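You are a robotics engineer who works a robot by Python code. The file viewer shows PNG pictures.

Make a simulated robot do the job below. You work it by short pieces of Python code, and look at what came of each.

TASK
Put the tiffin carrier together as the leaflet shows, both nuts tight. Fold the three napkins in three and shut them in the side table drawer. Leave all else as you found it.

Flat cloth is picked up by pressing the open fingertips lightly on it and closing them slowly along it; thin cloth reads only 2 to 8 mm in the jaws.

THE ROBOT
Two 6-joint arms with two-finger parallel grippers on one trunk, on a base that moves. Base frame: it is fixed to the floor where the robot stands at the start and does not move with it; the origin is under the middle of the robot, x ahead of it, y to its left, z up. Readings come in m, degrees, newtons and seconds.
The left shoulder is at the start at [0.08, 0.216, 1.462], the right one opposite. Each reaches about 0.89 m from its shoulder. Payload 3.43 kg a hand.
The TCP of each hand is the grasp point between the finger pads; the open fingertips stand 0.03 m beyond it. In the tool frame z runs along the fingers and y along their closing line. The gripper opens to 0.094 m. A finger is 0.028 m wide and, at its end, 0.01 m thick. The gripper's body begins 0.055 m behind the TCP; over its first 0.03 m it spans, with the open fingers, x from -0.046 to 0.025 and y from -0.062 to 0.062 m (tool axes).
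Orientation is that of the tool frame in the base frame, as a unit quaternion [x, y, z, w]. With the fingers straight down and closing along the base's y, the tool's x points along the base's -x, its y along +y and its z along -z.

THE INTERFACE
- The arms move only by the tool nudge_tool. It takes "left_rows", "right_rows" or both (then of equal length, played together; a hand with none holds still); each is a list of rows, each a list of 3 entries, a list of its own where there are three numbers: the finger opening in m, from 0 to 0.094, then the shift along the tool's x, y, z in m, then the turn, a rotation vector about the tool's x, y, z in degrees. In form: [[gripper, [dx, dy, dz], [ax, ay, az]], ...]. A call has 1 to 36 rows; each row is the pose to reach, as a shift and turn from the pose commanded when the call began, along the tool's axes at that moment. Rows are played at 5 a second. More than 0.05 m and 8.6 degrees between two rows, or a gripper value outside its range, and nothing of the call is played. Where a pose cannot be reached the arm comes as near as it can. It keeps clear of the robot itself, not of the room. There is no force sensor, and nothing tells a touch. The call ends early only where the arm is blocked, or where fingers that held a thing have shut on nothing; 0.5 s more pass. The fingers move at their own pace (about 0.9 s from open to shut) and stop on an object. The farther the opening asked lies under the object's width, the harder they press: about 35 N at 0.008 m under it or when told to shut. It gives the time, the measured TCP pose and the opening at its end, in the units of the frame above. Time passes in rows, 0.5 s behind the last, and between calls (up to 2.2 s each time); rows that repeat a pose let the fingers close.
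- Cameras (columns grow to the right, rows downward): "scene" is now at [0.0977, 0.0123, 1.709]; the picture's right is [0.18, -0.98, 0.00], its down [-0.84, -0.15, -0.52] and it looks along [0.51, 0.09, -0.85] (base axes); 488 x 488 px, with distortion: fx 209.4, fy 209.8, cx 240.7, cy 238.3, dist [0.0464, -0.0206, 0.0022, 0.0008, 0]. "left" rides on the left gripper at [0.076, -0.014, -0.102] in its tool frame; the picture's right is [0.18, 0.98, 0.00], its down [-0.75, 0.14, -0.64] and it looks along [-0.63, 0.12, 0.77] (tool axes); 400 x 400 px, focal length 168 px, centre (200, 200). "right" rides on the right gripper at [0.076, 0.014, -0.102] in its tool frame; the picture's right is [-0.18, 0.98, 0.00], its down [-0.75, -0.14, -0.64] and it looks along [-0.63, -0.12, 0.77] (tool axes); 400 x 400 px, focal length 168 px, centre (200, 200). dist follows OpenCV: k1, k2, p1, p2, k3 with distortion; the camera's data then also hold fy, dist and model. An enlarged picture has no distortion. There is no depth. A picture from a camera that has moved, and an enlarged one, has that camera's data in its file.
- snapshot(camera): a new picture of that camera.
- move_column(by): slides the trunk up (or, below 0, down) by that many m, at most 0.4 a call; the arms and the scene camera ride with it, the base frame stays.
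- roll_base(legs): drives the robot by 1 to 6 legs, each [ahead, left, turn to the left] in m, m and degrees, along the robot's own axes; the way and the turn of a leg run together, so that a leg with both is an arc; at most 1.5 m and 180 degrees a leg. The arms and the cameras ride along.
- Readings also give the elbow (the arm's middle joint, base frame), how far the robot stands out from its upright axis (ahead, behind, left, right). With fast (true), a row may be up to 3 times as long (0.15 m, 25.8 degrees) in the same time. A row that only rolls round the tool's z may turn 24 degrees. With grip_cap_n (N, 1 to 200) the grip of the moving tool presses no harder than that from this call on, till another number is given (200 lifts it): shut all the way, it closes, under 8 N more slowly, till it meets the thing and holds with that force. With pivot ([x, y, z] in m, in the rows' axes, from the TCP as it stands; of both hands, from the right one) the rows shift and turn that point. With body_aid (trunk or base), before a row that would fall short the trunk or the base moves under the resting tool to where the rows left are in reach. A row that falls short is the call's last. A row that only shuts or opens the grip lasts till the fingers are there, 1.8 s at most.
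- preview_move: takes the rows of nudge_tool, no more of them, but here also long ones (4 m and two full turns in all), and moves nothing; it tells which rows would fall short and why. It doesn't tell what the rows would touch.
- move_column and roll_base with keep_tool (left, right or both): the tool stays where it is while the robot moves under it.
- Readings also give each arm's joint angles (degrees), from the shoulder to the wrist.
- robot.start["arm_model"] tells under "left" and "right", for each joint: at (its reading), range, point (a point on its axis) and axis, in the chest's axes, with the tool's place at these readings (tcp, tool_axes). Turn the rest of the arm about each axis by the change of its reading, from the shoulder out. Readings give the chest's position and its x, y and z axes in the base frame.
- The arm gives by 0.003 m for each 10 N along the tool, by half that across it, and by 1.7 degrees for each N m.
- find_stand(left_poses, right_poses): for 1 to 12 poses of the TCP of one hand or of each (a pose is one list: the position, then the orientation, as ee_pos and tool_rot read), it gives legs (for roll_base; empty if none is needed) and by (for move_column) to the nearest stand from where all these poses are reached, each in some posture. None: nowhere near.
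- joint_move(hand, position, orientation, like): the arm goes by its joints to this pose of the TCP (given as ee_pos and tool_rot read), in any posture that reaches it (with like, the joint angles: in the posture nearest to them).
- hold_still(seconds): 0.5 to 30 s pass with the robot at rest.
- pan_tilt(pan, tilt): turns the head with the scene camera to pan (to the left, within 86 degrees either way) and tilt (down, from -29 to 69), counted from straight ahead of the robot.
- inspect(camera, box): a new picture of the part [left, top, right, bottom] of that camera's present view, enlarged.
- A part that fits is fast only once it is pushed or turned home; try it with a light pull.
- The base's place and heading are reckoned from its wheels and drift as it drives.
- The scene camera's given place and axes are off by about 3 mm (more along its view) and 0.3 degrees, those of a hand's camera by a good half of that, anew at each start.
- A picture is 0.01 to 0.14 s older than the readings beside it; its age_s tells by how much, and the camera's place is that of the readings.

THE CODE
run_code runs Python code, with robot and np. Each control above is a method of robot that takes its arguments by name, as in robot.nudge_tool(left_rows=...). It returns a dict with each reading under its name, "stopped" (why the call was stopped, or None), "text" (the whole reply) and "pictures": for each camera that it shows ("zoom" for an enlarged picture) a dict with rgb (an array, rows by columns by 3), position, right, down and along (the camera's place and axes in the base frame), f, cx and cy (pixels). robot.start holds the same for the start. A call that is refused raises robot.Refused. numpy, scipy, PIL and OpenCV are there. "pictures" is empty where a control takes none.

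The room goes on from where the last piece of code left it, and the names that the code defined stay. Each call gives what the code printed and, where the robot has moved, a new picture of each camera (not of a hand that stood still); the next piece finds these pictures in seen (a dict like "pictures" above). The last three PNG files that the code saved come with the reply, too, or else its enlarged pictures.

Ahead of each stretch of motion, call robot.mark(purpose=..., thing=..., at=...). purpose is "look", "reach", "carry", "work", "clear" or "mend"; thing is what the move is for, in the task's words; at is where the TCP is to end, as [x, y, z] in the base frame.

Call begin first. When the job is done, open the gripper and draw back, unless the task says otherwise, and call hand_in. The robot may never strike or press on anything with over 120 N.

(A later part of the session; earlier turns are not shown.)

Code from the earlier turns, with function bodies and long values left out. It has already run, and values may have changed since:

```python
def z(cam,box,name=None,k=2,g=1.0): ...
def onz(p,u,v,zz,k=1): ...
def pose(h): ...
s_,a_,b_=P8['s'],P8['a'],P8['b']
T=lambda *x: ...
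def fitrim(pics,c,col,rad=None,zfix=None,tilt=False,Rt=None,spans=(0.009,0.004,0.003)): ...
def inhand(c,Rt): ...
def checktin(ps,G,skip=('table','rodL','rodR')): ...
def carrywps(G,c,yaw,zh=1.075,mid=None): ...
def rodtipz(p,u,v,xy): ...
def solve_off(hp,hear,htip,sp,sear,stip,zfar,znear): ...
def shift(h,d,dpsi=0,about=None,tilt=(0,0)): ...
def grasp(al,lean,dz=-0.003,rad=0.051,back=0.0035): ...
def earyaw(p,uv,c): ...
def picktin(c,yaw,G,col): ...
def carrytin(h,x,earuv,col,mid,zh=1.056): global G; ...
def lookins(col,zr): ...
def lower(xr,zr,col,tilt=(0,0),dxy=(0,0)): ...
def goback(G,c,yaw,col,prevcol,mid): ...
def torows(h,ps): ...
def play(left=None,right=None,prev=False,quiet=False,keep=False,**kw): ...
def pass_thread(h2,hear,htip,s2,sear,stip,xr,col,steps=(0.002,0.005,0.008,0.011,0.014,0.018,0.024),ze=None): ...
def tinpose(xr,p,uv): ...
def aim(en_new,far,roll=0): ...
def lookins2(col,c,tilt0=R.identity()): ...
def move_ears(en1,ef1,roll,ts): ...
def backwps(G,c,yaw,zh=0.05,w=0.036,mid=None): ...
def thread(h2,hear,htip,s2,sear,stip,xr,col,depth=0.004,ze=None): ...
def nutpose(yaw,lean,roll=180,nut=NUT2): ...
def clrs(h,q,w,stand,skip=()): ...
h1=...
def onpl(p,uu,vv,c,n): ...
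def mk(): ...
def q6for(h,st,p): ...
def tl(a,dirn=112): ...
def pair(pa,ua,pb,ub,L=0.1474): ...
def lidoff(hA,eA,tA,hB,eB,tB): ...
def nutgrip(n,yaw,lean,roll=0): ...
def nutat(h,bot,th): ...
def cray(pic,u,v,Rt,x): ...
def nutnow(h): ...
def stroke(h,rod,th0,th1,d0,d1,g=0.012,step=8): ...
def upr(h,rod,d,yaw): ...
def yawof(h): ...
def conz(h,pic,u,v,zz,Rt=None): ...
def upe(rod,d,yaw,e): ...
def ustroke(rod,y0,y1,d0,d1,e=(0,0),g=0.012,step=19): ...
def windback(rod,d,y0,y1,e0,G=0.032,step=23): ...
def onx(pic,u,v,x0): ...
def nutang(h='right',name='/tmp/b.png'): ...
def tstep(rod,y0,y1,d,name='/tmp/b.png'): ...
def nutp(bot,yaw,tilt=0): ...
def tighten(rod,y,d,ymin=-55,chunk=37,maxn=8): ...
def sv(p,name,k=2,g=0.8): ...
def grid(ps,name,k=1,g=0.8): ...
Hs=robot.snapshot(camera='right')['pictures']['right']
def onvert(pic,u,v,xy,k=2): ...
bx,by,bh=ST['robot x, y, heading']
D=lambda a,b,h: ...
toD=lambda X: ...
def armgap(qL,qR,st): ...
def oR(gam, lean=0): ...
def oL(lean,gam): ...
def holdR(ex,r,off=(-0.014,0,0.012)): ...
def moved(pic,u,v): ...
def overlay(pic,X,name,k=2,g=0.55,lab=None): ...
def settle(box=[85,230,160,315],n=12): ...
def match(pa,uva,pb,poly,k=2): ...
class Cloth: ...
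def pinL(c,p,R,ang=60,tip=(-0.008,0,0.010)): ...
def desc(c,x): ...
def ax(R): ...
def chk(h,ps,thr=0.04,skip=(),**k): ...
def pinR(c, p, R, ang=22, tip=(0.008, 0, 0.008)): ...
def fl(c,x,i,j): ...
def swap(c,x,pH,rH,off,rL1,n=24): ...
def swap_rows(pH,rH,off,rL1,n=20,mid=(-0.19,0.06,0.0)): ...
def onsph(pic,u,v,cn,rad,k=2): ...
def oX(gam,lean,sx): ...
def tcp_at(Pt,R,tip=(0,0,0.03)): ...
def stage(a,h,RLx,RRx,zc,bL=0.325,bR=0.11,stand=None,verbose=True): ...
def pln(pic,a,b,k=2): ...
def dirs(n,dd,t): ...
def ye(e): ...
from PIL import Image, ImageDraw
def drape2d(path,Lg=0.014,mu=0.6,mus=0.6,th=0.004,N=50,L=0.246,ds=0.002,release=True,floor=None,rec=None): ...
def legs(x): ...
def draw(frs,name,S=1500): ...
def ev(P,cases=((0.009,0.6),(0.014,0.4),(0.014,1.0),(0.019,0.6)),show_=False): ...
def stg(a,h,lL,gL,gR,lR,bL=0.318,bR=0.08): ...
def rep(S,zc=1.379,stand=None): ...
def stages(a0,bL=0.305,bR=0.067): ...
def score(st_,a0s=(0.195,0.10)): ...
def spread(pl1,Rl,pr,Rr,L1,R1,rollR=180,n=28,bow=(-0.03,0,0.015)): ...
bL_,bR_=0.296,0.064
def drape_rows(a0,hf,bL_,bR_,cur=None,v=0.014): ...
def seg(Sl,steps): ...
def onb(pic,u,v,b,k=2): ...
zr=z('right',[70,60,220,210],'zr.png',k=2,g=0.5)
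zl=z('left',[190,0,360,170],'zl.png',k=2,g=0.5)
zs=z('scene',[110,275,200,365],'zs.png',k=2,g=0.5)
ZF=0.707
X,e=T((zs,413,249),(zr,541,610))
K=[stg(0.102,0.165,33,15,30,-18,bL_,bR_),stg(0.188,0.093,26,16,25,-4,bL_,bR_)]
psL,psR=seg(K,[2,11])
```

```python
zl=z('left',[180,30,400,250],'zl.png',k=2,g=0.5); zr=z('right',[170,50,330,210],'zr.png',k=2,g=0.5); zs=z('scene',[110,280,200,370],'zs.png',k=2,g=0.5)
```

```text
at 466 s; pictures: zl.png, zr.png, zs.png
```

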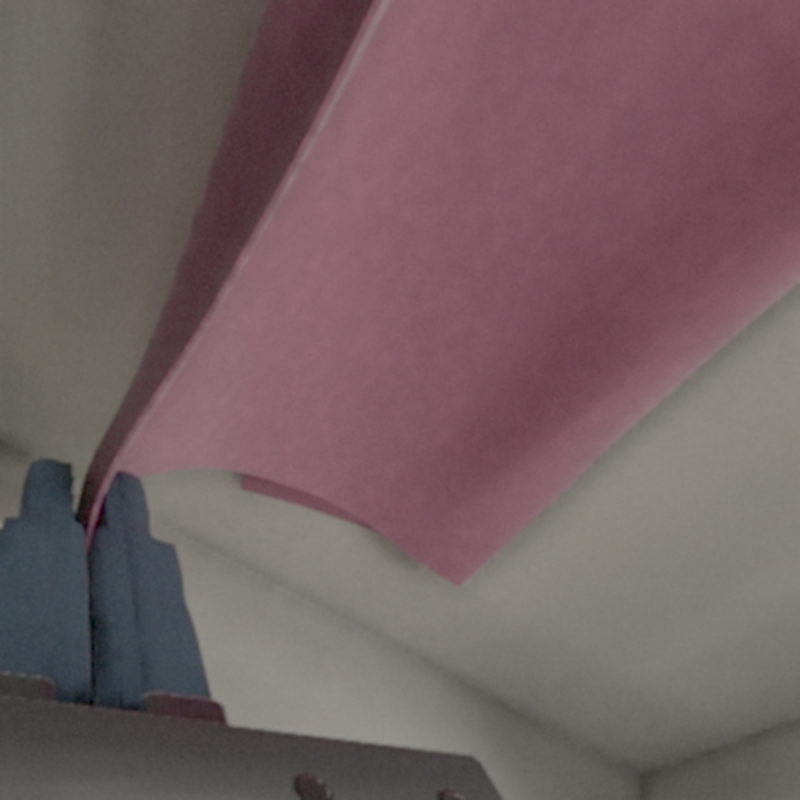

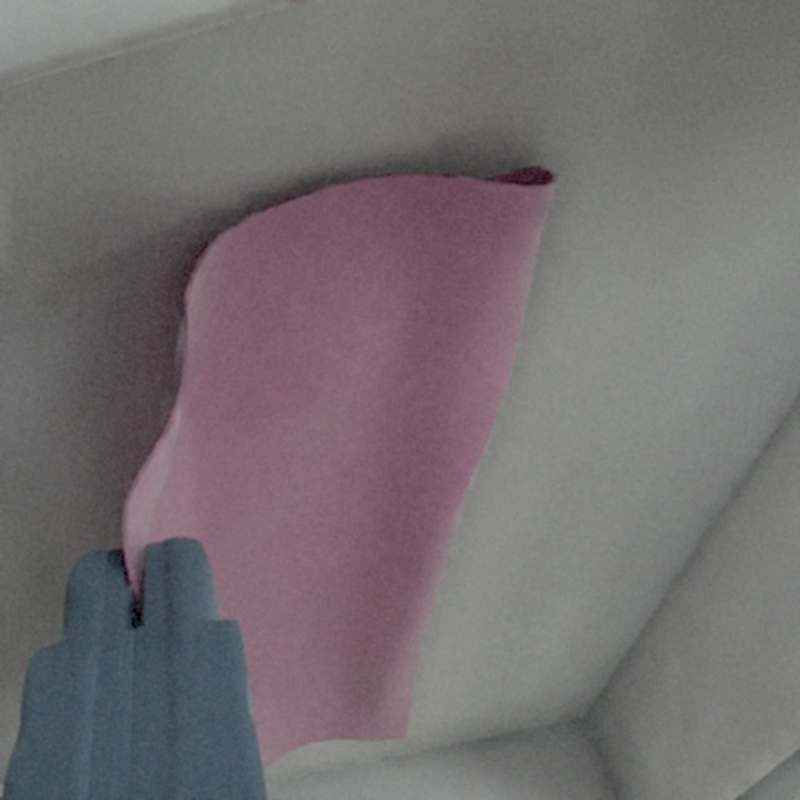

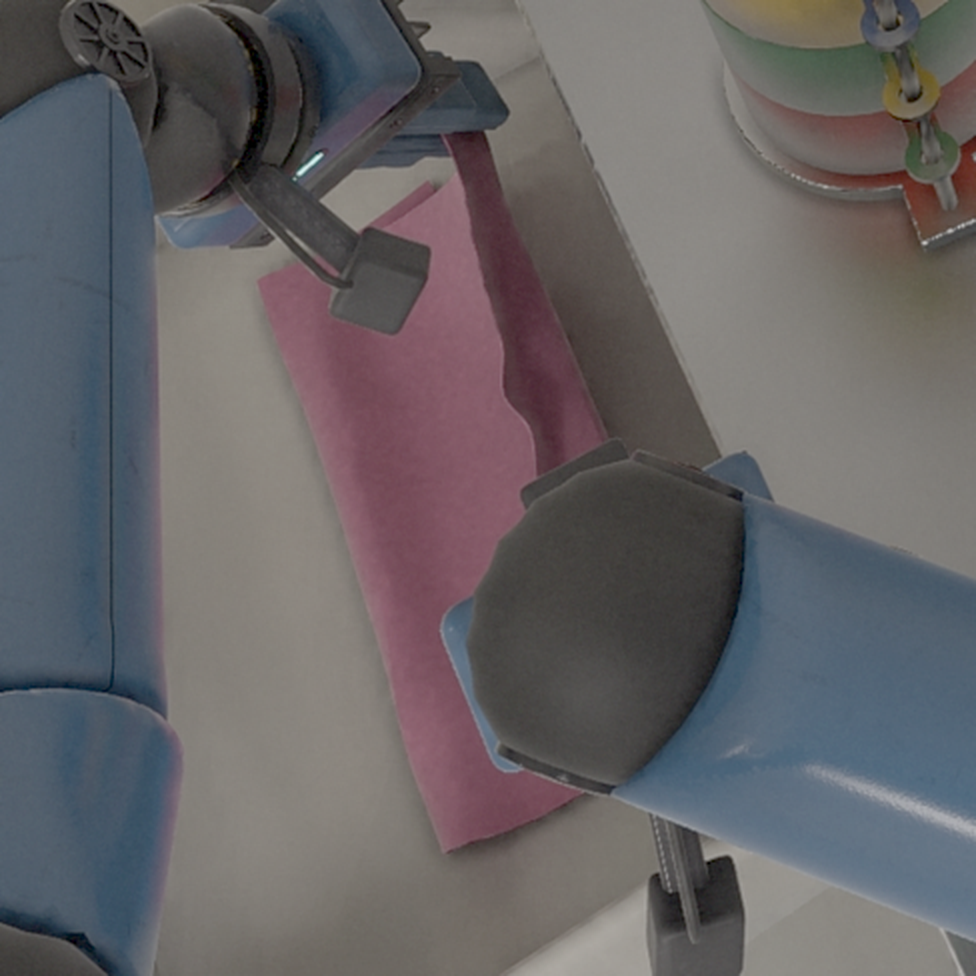

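```python
print('fold s',[tuple(np.round(toD(onz(zs,u,v,0.711,2))[:2],3).tolist()) for u,v in [(258,281),(345,540),(445,853)]],'bottom corner',np.round(toD(onz(zs,433,181,0.706,2)),3))
print('fold l',np.round(toD(onz(zl,459,584,0.711,2)),3),'corner',np.round(toD(onz(zl,241,489,0.706,2)),3))
print('fold r',np.round(toD(onz(zr,554,180,0.711,2)),3),np.round(toD(onz(zr,406,738,0.711,2)),3))
for a,b in (((zl,459,584),(zr,406,738)),((zl,459,584),(zs,258,281)),((zr,554,182),(zs,445,853)),((zl,241,489),(zs,433,181))):
    X,e=T(a,b); print(np.round(toD(X),3),np.round(e,4))
P=np.array([onb(zr,u,v,0.062) for u,v in [(135,600),(123,530),(135,480),(175,410),(185,300),(215,238),(300,195),(400,175),(500,181),(554,180)]])
print(np.round(P[:,[0,2]],3).tolist()); print(np.cumsum(np.linalg.norm(np.diff(P,axis=0),axis=1)).round(3))
```

```text
fold s [(0.1, 0.315), (0.099, 0.192), (0.098, 0.066)] bottom corner [0.173 0.322 0.006]
fold l [0.098 0.31  0.011] corner [0.167 0.319 0.006]
fold r [0.096 0.067 0.011] [0.099 0.312 0.011]
[0.099 0.309 0.012] [0.0006 0.0006]
[0.1   0.309 0.016] [0.0024 0.0024]
[0.098 0.064 0.015] [0.0001 0.0001]
[ 0.168  0.349 -0.033] [0.0005 0.0005]
[[0.188, 0.088], [0.188, 0.074], [0.185, 0.064], [0.176, 0.051], [0.169, 0.024], [0.161, 0.009], [0.143, 0.003], [0.124, 0.005], [0.109, 0.015], [0.1, 0.018]]
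[0.014 0.024 0.04  0.067 0.085 0.103 0.122 0.14  0.15 ]
at 466 s; pictures: none, as the robot has not moved
```

```python
K1=stg(0.162,0.063,29,16,22,-4,bL_+0.002,bR_)
K2=(stg(0.114,0.045,29,15,19,-4,bL_+0.003,bR_)[0],stg(0.118,0.043,29,15,19,-4,bL_,bR_)[1])
rep([K1,K2],1.349)
psL,psR=seg([K1,K2],[4,5])
robot.mark(purpose='work',thing='pink napkin: fold in three, third layer',at=[float(v) for v in K2[0][0]])
r=play(left=psL,right=psR)
zl=z('left',[130,30,370,270],'zl.png',k=2,g=0.5); zr=z('right',[90,50,290,250],'zr.png',k=2,g=0.5); zs=z('scene',[110,280,200,370],'zs.png',k=2,g=0.5)
```

```text
L [ -2.  35.   0.  38.  32. -56.  -5.] 0.0 R [-44.   9.   0.  82. -12. -72.  44.] 0.0 gap 0.049 {} {}
L [  3.  39.   0.  25.  36. -53. -15.] 0.0 R [-48.  16.   0.  69. -11. -69.  48.] 0.0 gap 0.048 {'hand-dfront': 0.027} {}
left 9 rows; off mm [-1.2  0.2  0.5] deg [-0.44 -0.29  0.2 ] w 0.0055
right 9 rows; off mm [ 0.1  0.3 -0.5] deg [ 0.56 -0.28 -0.45] w 0.0016
at 469 s; pictures: scene, right, left, zl.png, zr.png, zs.png
```

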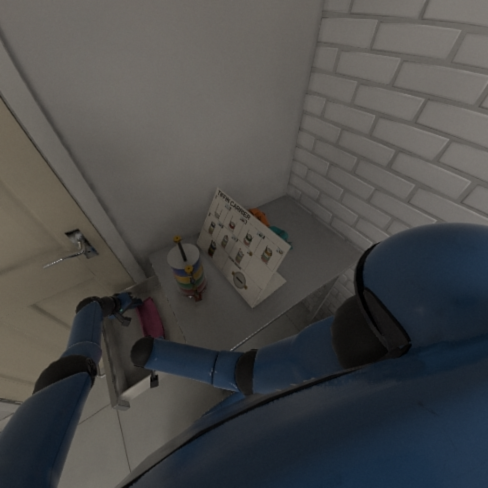

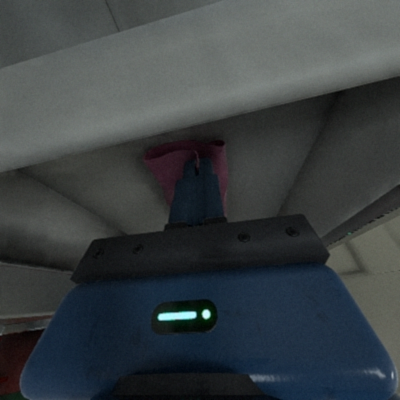

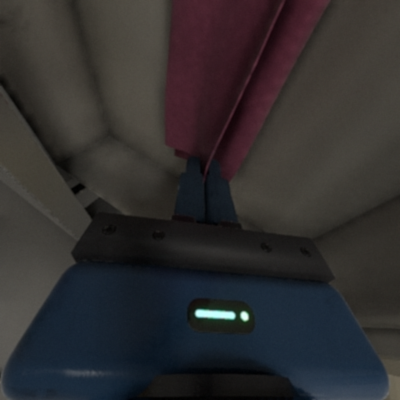

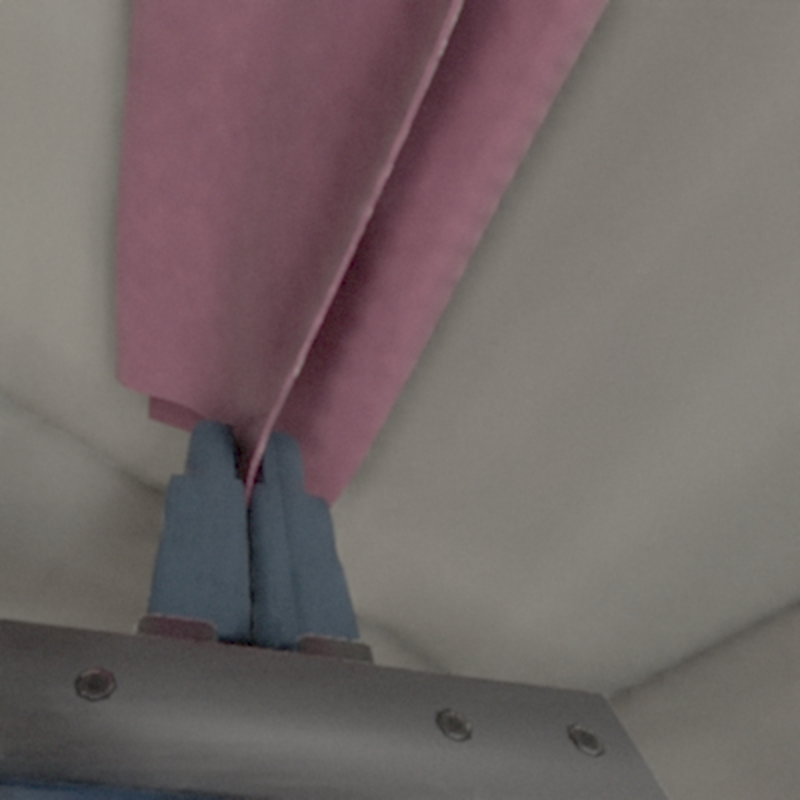

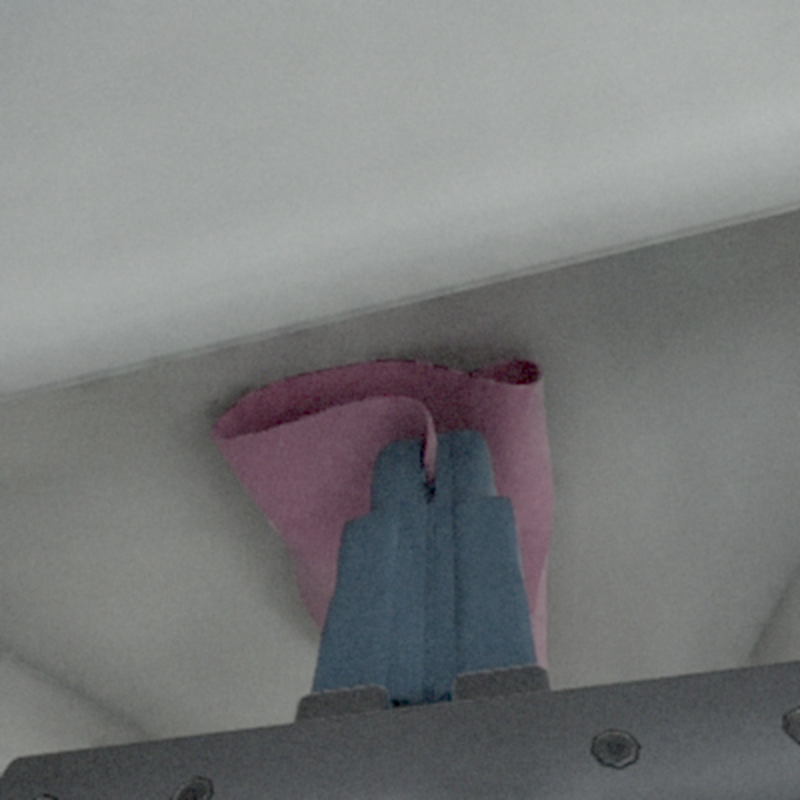

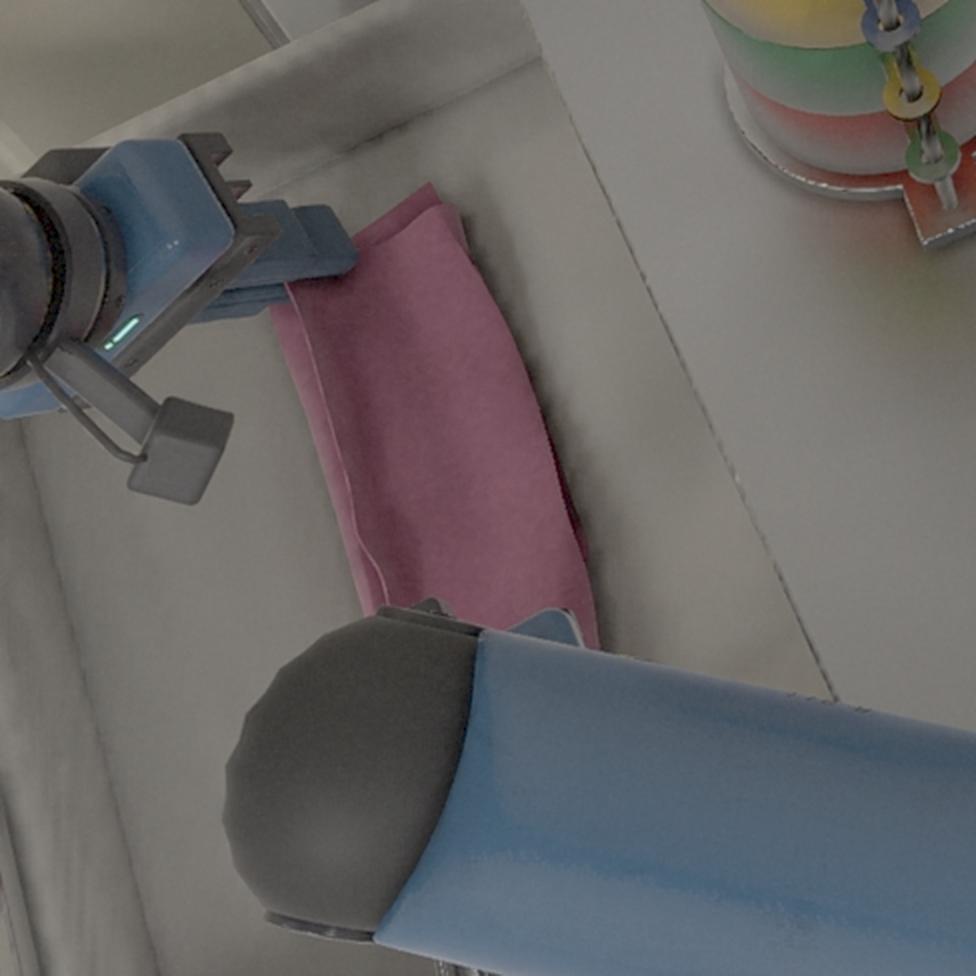

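```python
print('fold2 s',[tuple(np.round(toD(onz(zs,u,v,0.714,2))[:2],3).tolist()) for u,v in [(447,205),(530,380),(595,620)]])
print('fold2 l',np.round(toD(onz(zl,118,380,0.716,2)),3),'fold1 l',np.round(toD(onz(zl,330,503,0.713,2)),3))
print('r',np.round(onb(zr,215,432,0.066),3),np.round(onb(zr,541,376,0.064),3))
P=np.array([onb(zr,u,v,0.064) for u,v in [(432,480),(432,425),(420,402),(380,397),(300,420),(215,432)]]); print(np.round(P[:,[0,2]],3).tolist(),np.cumsum(np.linalg.norm(np.diff(P,axis=0),axis=1)).round(3))
```

```text
fold2 s [(0.175, 0.303), (0.179, 0.212), (0.169, 0.11)]
fold2 l [0.17  0.3   0.016] fold1 l [0.098 0.302 0.013]
r [0.167 0.066 0.006] [0.093 0.064 0.014]
[[0.119, 0.035], [0.118, 0.021], [0.119, 0.013], [0.128, 0.009], [0.146, 0.01], [0.166, 0.008]] [0.015 0.022 0.032 0.05  0.07 ]
at 469 s; pictures: none, as the robot has not moved
```

```python
pl,Rl=pose('left'); pr,Rr=pose('right'); Uv=D(1,0,0)-D(0,0,0); Z=np.array([0,0,1.])
offs=[(0,0),(-0.007,0.004),(-0.016,0.014),(-0.02,0.04),(-0.02,0.075)]
psL=[(pl+Uv*a+Z*h,Rl,0.022) for a,h in offs]; psR=[(pr+Uv*a+Z*h,Rr,0.022) for a,h in offs]
st=(bx,by,bh,1.3497)
qL=chk('left',psL,0.03); qR=chk('right',psR,0.03); print([armgap(a,b,st) for a,b in zip(qL,qR)])
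robot.mark(purpose='clear',thing='folded pink napkin',at=[float(v) for v in psL[-1][0]])
r=play(left=psL,right=psR)
zl=z('left',[130,0,370,240],'zl.png',k=2,g=0.5); zr=z('right',[90,50,250,210],'zr.png',k=2,g=0.5); zs=z('scene',[110,280,200,370],'zs.png',k=2,g=0.5)
```

```text
left 5 rows, ik err 0.0 q end [  6.  30.   0.  56.  30. -73.  -3.] min [  4.  30.   0.  25.  30. -73. -15.] max [  6.  40.   0.  56.  36. -54.  -3.] step 11.0
   near: {('hand', 'dfront'): (0.019, 2)}
right 5 rows, ik err 0.0 q end [-50.  17.   0.  81. -12. -82.  48.] min [-50.  16.   0.  69. -12. -82.  48.] max [-48.  17.   0.  81. -12. -69.  50.] step 7.0
   near: {}
[0.05, 0.043, 0.033, 0.02, 0.014]
left 5 rows; off mm [ 0.8 -0.9 -0.9] deg [-0.12  0.08  0.06] w 0.0215
right 5 rows; off mm [0.2 0.5 0.6] deg [-0.43  0.23 -0.03] w 0.0218
at 471 s; pictures: scene, right, left, zl.png, zr.png, zs.png
```

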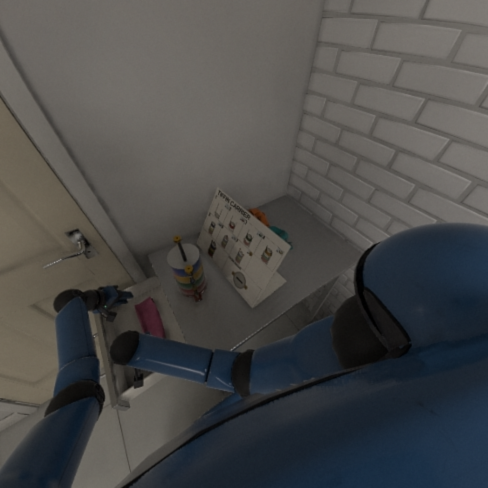

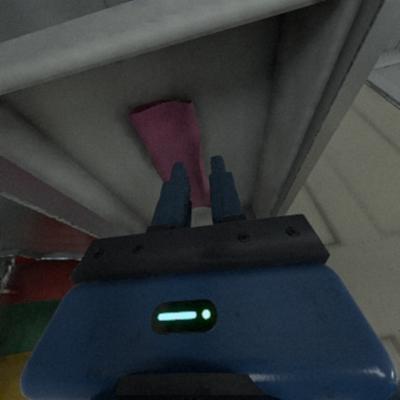

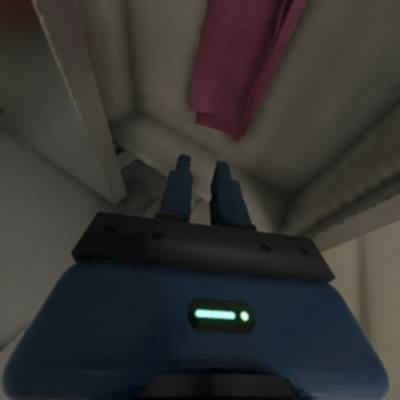

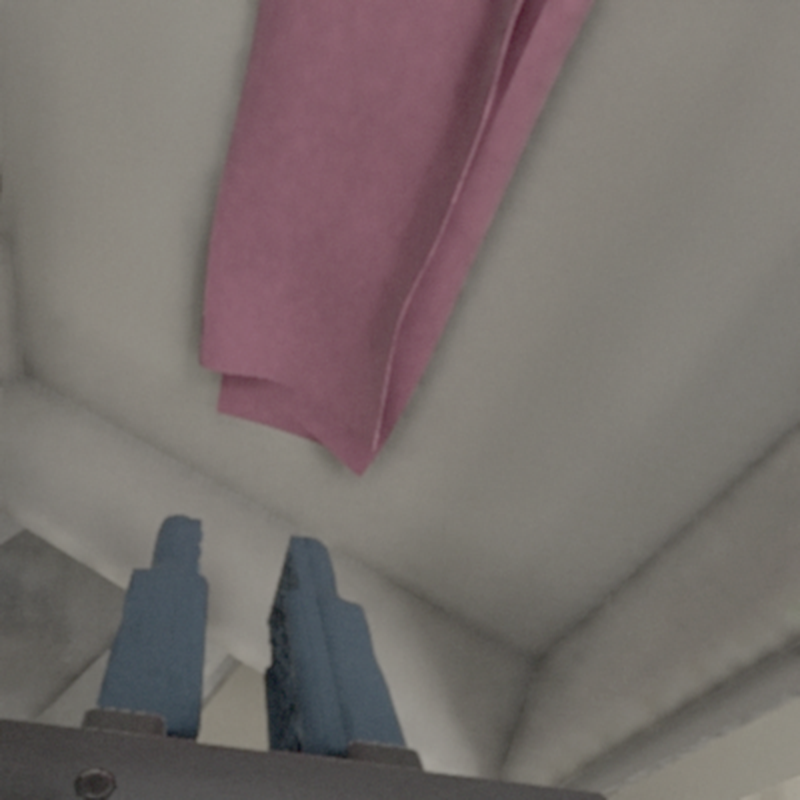

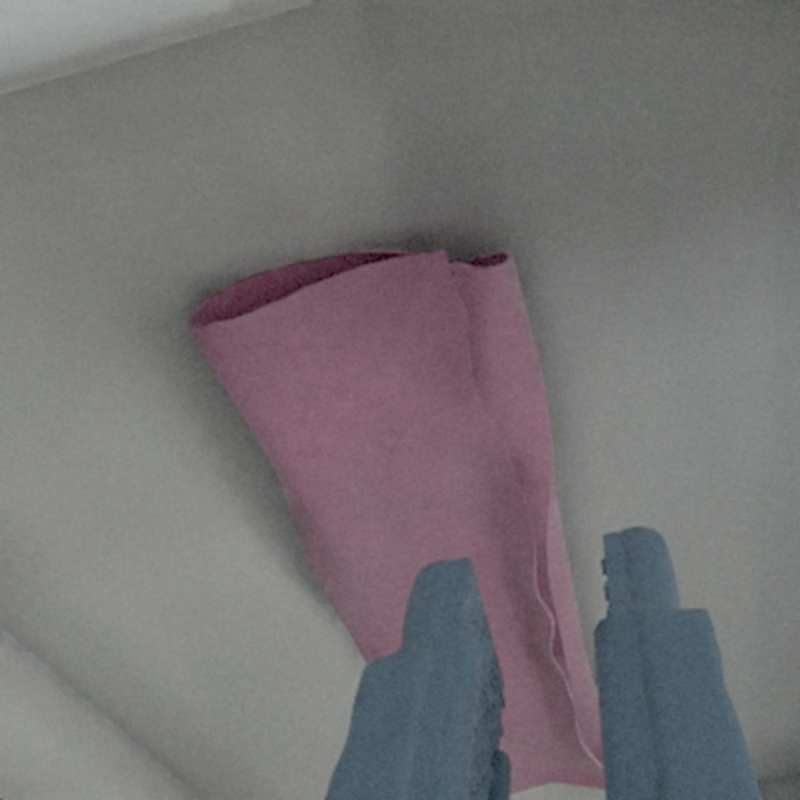

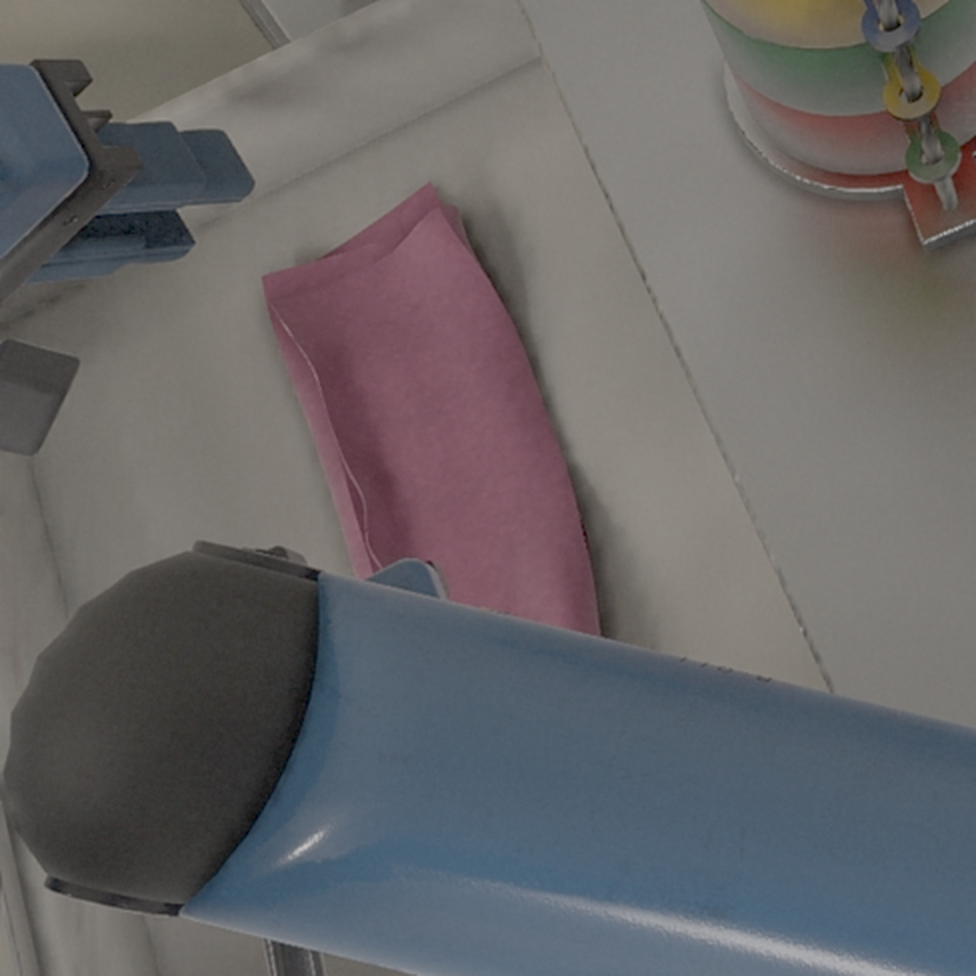

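```python
import os
pics={k:v for k,v in globals().items() if isinstance(v,dict) and 'rgb' in v and 'position' in v}
for k,v in pics.items():
    print(k,np.round(v['position'],2),np.round(v['along'],2),round(v['f']))
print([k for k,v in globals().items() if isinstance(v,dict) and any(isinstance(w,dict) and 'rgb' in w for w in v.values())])
print(sorted(os.listdir('.'))[:80])
zs=z('scene',[235,195,305,265],'zs.png',k=2,g=0.5)
```

```text
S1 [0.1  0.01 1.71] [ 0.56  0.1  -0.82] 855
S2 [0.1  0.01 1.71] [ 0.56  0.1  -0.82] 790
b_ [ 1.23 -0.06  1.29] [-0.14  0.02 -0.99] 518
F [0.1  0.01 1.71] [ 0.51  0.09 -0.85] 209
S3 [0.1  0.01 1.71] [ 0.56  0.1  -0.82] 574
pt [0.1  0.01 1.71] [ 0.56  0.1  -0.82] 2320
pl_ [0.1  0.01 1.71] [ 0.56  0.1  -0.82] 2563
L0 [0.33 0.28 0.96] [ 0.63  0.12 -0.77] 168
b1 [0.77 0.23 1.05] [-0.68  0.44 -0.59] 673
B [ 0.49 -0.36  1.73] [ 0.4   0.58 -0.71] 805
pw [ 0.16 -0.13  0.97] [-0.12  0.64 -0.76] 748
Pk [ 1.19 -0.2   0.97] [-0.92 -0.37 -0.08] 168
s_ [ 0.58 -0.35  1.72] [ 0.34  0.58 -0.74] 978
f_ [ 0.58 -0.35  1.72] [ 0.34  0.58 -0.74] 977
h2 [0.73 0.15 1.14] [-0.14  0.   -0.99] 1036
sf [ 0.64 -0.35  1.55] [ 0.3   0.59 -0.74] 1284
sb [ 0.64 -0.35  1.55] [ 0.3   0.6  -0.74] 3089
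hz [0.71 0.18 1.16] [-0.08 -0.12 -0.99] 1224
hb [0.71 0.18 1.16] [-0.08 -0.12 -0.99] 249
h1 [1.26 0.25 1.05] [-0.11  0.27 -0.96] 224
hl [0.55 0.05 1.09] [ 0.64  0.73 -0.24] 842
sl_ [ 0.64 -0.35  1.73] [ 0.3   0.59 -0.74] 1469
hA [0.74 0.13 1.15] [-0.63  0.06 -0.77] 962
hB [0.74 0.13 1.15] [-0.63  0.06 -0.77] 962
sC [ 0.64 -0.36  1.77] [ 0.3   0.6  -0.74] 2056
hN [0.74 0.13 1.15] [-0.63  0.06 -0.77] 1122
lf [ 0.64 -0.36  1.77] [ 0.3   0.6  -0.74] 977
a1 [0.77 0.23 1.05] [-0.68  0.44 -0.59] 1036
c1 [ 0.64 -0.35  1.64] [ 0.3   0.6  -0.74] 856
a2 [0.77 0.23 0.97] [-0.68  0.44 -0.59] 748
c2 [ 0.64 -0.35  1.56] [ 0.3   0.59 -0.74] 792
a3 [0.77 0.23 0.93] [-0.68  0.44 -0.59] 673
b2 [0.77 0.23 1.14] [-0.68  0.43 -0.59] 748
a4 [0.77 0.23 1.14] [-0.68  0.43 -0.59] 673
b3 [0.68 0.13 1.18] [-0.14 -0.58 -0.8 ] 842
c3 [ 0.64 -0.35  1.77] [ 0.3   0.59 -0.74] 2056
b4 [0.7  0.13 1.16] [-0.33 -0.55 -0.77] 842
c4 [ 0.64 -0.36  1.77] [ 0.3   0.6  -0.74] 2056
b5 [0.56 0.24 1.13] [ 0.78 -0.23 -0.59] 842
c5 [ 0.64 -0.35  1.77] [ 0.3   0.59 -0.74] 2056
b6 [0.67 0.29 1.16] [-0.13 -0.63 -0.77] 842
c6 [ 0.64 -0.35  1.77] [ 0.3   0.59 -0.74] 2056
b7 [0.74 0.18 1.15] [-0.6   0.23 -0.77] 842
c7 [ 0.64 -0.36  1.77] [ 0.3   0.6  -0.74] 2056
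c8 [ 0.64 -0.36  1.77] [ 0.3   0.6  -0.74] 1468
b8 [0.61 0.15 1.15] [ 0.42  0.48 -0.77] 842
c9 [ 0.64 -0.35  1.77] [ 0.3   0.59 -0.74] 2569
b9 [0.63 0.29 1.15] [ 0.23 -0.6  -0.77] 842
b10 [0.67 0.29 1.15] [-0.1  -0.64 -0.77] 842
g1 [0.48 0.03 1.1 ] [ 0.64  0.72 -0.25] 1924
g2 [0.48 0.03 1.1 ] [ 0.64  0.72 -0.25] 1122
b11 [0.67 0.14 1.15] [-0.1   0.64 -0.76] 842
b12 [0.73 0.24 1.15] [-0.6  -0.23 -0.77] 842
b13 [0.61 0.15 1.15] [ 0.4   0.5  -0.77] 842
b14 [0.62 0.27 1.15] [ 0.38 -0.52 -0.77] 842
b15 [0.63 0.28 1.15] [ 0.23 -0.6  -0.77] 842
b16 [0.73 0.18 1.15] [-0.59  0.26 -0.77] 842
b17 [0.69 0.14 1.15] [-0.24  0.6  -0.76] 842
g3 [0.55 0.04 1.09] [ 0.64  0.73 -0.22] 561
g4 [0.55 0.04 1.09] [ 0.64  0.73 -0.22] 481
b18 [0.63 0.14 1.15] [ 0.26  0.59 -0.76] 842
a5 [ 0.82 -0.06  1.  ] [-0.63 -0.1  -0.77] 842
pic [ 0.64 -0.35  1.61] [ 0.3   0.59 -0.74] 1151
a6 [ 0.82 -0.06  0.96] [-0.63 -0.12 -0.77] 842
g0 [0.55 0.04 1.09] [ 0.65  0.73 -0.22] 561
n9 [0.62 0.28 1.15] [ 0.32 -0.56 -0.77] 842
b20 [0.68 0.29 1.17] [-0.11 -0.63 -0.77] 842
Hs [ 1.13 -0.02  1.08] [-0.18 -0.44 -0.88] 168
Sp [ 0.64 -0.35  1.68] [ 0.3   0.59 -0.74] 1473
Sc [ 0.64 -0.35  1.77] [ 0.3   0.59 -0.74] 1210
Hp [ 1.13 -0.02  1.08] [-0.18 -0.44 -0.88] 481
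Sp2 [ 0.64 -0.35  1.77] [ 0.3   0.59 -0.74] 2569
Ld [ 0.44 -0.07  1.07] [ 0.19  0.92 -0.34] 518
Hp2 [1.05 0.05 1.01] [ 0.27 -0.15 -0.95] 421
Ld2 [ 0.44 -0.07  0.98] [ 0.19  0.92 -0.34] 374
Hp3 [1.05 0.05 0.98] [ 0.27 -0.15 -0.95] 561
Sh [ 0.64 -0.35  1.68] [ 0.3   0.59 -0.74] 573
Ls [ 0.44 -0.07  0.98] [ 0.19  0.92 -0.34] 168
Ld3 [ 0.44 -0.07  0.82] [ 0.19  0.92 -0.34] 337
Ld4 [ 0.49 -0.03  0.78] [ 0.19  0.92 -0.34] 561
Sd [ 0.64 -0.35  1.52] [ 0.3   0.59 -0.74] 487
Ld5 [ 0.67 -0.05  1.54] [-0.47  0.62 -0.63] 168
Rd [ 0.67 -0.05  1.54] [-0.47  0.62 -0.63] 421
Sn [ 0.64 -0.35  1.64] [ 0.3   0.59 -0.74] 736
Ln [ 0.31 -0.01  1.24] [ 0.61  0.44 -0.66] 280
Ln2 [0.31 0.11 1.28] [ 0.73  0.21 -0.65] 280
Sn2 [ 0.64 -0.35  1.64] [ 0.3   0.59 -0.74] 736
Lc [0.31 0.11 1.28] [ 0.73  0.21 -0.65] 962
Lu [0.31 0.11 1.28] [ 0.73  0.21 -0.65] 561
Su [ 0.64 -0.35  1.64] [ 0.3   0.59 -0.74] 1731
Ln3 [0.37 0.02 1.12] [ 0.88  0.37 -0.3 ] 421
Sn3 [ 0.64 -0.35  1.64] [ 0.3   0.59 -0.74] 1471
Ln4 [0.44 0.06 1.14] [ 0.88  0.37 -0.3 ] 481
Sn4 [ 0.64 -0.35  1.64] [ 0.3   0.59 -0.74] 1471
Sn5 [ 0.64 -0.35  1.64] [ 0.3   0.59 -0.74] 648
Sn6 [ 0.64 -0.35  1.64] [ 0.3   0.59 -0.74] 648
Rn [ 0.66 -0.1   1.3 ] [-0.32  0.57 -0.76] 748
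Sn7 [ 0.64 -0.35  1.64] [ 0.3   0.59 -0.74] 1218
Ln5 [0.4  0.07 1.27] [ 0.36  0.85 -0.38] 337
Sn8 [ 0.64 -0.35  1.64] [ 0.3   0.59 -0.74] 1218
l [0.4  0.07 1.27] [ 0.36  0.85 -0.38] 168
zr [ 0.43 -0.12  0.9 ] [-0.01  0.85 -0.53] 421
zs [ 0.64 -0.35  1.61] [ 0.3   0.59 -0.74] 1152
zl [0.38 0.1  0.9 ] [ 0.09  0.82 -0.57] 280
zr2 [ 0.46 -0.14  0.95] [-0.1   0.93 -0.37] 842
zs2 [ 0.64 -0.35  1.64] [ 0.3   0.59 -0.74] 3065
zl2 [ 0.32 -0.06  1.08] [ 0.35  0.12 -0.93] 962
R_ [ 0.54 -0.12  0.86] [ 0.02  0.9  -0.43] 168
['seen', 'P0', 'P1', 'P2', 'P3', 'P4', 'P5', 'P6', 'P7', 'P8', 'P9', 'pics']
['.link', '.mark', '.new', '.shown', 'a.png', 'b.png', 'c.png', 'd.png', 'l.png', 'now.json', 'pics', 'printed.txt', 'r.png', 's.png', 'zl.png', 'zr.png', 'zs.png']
at 471 s; pictures: zs.png
```

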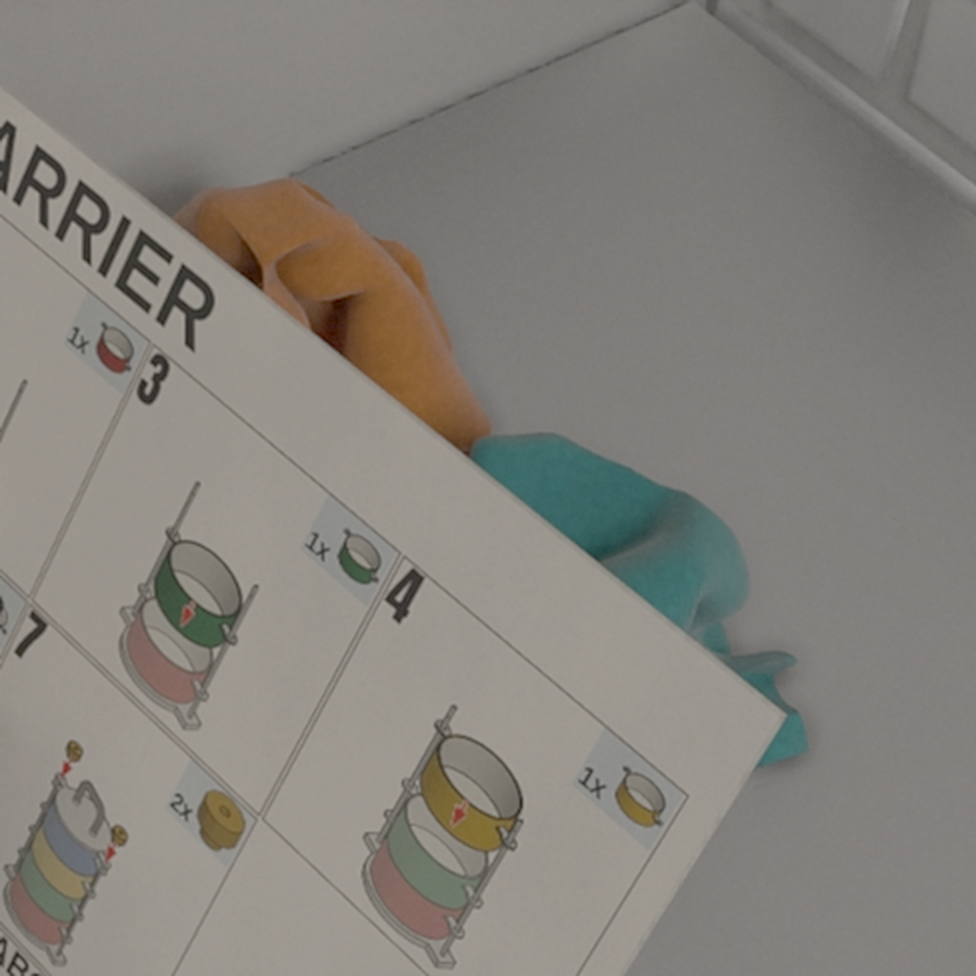

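```python
sv(h1,'a.png',2,0.55); sv(b_,'b.png',2,0.55); sv(Hs,'c.png',2,0.55)
print(len(os.listdir('pics')),sorted(os.listdir('pics'))[-5:])
```

```text
1712 ['846_right.png', '846_scene.json', '846_scene.png', '847_zoom.json', '847_zoom.png']
at 471 s; pictures: a.png, b.png, c.png
```

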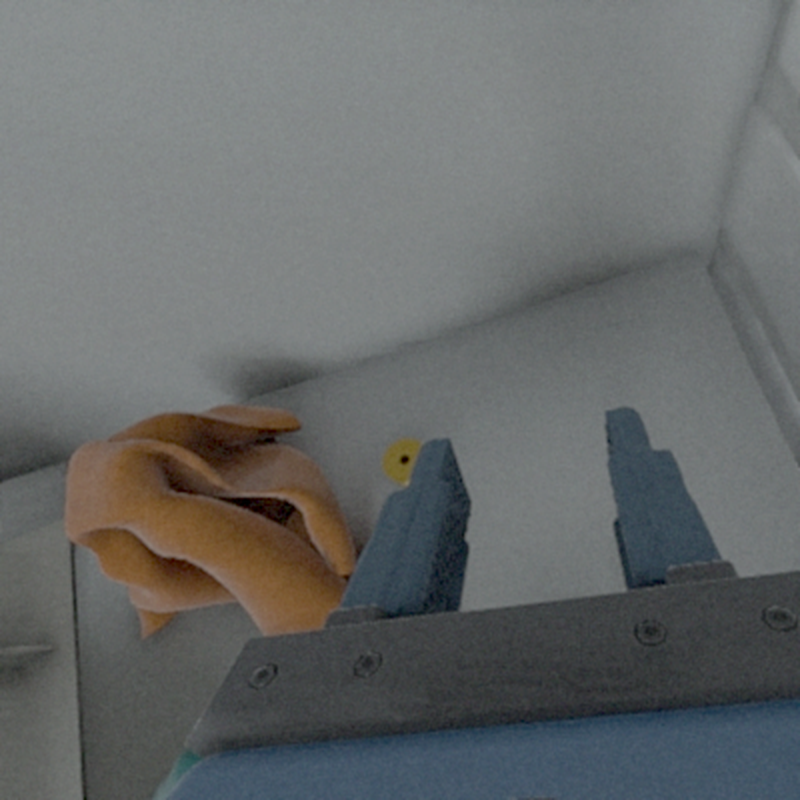

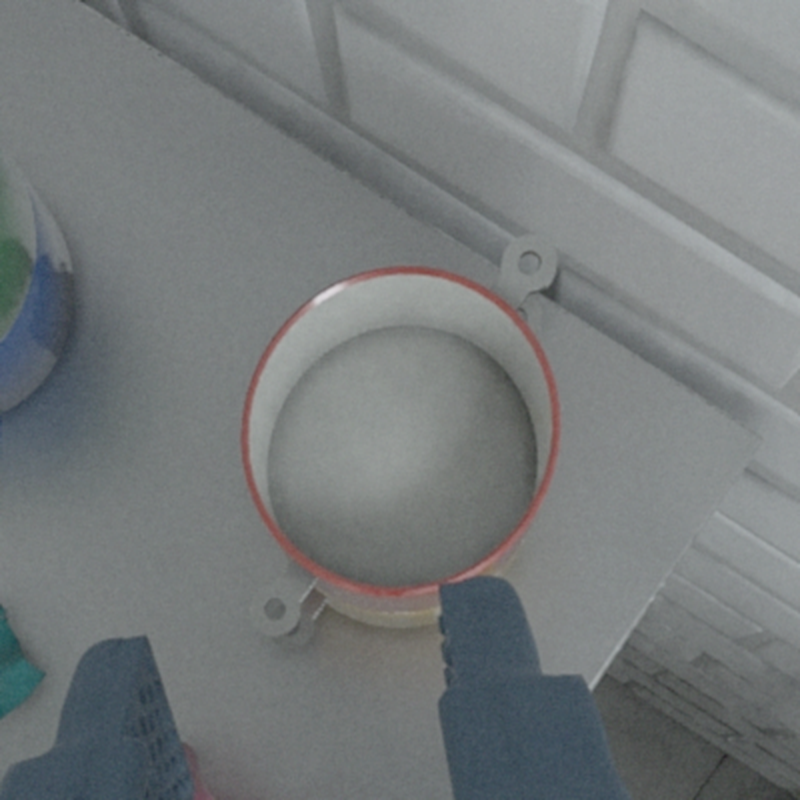

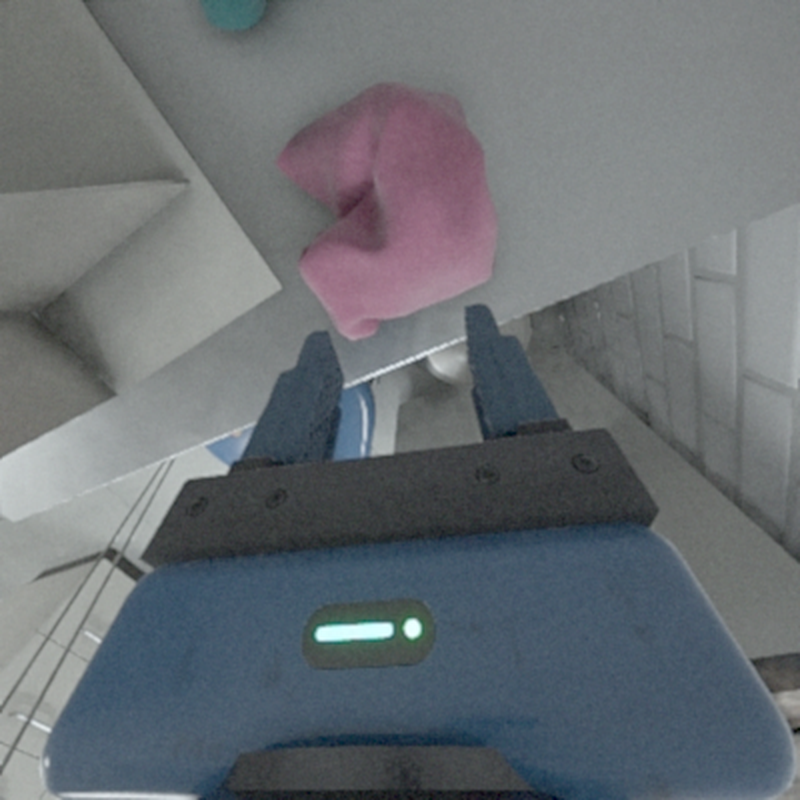

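```python
import json, cv2, glob
print(open('pics/847_zoom.json').read()[:600])
rows=[]
for f in glob.glob('pics/*.png'):
    j=f[:-4]+'.json'
    if not os.path.exists(j): continue
    im=np.array(Image.open(f).convert('RGB')); hsv=cv2.cvtColor(im,cv2.COLOR_RGB2HSV)
    t=((hsv[...,0]>82)&(hsv[...,0]<96)&(hsv[...,1]>110)&(hsv[...,2]>25)).sum(); o=((hsv[...,0]>9)&(hsv[...,0]<18)&(hsv[...,1]>140)&(hsv[...,2]>35)).sum()
    d=json.load(open(j)); rows.append((f,t,o,d))
print(rows[0][3].keys())
for key in (1,2):
    for f,t,o,d in sorted(rows,key=lambda r:-r[key])[:14]: print(f,t,o,np.round(d.get('position',[0]),2),round(d.get('f',0)))
    print()
```

```text
{"position": [0.6375, -0.3539, 1.6104], "right": [0.8903, -0.4553, 0.0005], "down": [-0.3386, -0.6628, -0.6679], "along": [0.3045, 0.5945, -0.7443], "f": 1463.8, "cx": 40.4, "cy": 301.7, "age_s": 0.024}
dict_keys(['position', 'right', 'down', 'along', 'f', 'cx', 'cy', 'age_s'])
pics/665_right.png 11353 0 [1.05 0.05 0.98] 168
pics/667_right.png 11298 0 [1.05 0.05 0.98] 168
pics/662_right.png 9122 0 [1.05 0.05 1.01] 168
pics/158_zoom.png 7757 6542 [ 1.23 -0.06  1.29] 374
pics/650_zoom.png 5465 0 [ 0.64 -0.35  1.77] 1584
pics/659_zoom.png 5364 0 [1.05 0.05 1.01] 421
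pics/847_zoom.png 5185 7264 [ 0.64 -0.35  1.61] 1464
pics/407_zoom.png 4820 4358 [ 0.64 -0.36  1.77] 977
pics/168_right.png 3722 1755 [ 1.27 -0.03  1.12] 168
pics/244_zoom.png 3503 0 [ 1.35 -0.03  1.04] 224
pics/246_right.png 3360 0 [ 1.35 -0.03  1.04] 168
pics/174_right.png 3237 0 [ 1.35 -0.03  1.04] 168
pics/179_right.png 3214 0 [ 1.36 -0.03  1.03] 168
pics/169_right.png 3191 1734 [ 1.27 -0.03  1.12] 168

pics/113_zoom.png 134 20749 [ 0.36 -0.42  1.76] 1144
pics/349_right.png 738 9740 [1.2  0.31 0.97] 168
pics/351_zoom.png 0 8476 [1.2  0.31 0.97] 374
pics/114_zoom.png 984 8159 [ 0.36 -0.42  1.76] 943
pics/026_zoom.png 13 7909 [ 0.04 -0.09  1.77] 950
pics/847_zoom.png 5185 7264 [ 0.64 -0.35  1.61] 1464
pics/344_zoom.png 80 7139 [1.26 0.25 1.05] 224
pics/158_zoom.png 7757 6542 [ 1.23 -0.06  1.29] 374
pics/348_zoom.png 0 6160 [1.2  0.31 0.97] 374
pics/207_zoom.png 176 4515 [1.31 0.19 1.09] 224
pics/308_zoom.png 422 4426 [1.3  0.19 1.04] 224
pics/407_zoom.png 4820 4358 [ 0.64 -0.36  1.77] 977
pics/345_right.png 140 4094 [1.26 0.25 1.05] 168
pics/160_zoom.png 2518 3824 [ 0.58 -0.35  1.72] 978
at 471 s; pictures: none, as the robot has not moved
```

```python
def ld(n):
    f='pics/'+n; d=json.load(open(f+'.json')); d={k:(np.array(v) if isinstance(v,list) else v) for k,v in d.items()}
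    d['rgb']=np.array(Image.open(f+'.png').convert('RGB')); return d
t1,t2,t3=ld('667_right'),ld('158_zoom'),ld('168_right')
sv(t1,'a.png',2,0.5); sv(t2,'b.png',2,0.5); sv(t3,'c.png',2,0.5)
```

```text
at 471 s; pictures: a.png, b.png, c.png
```

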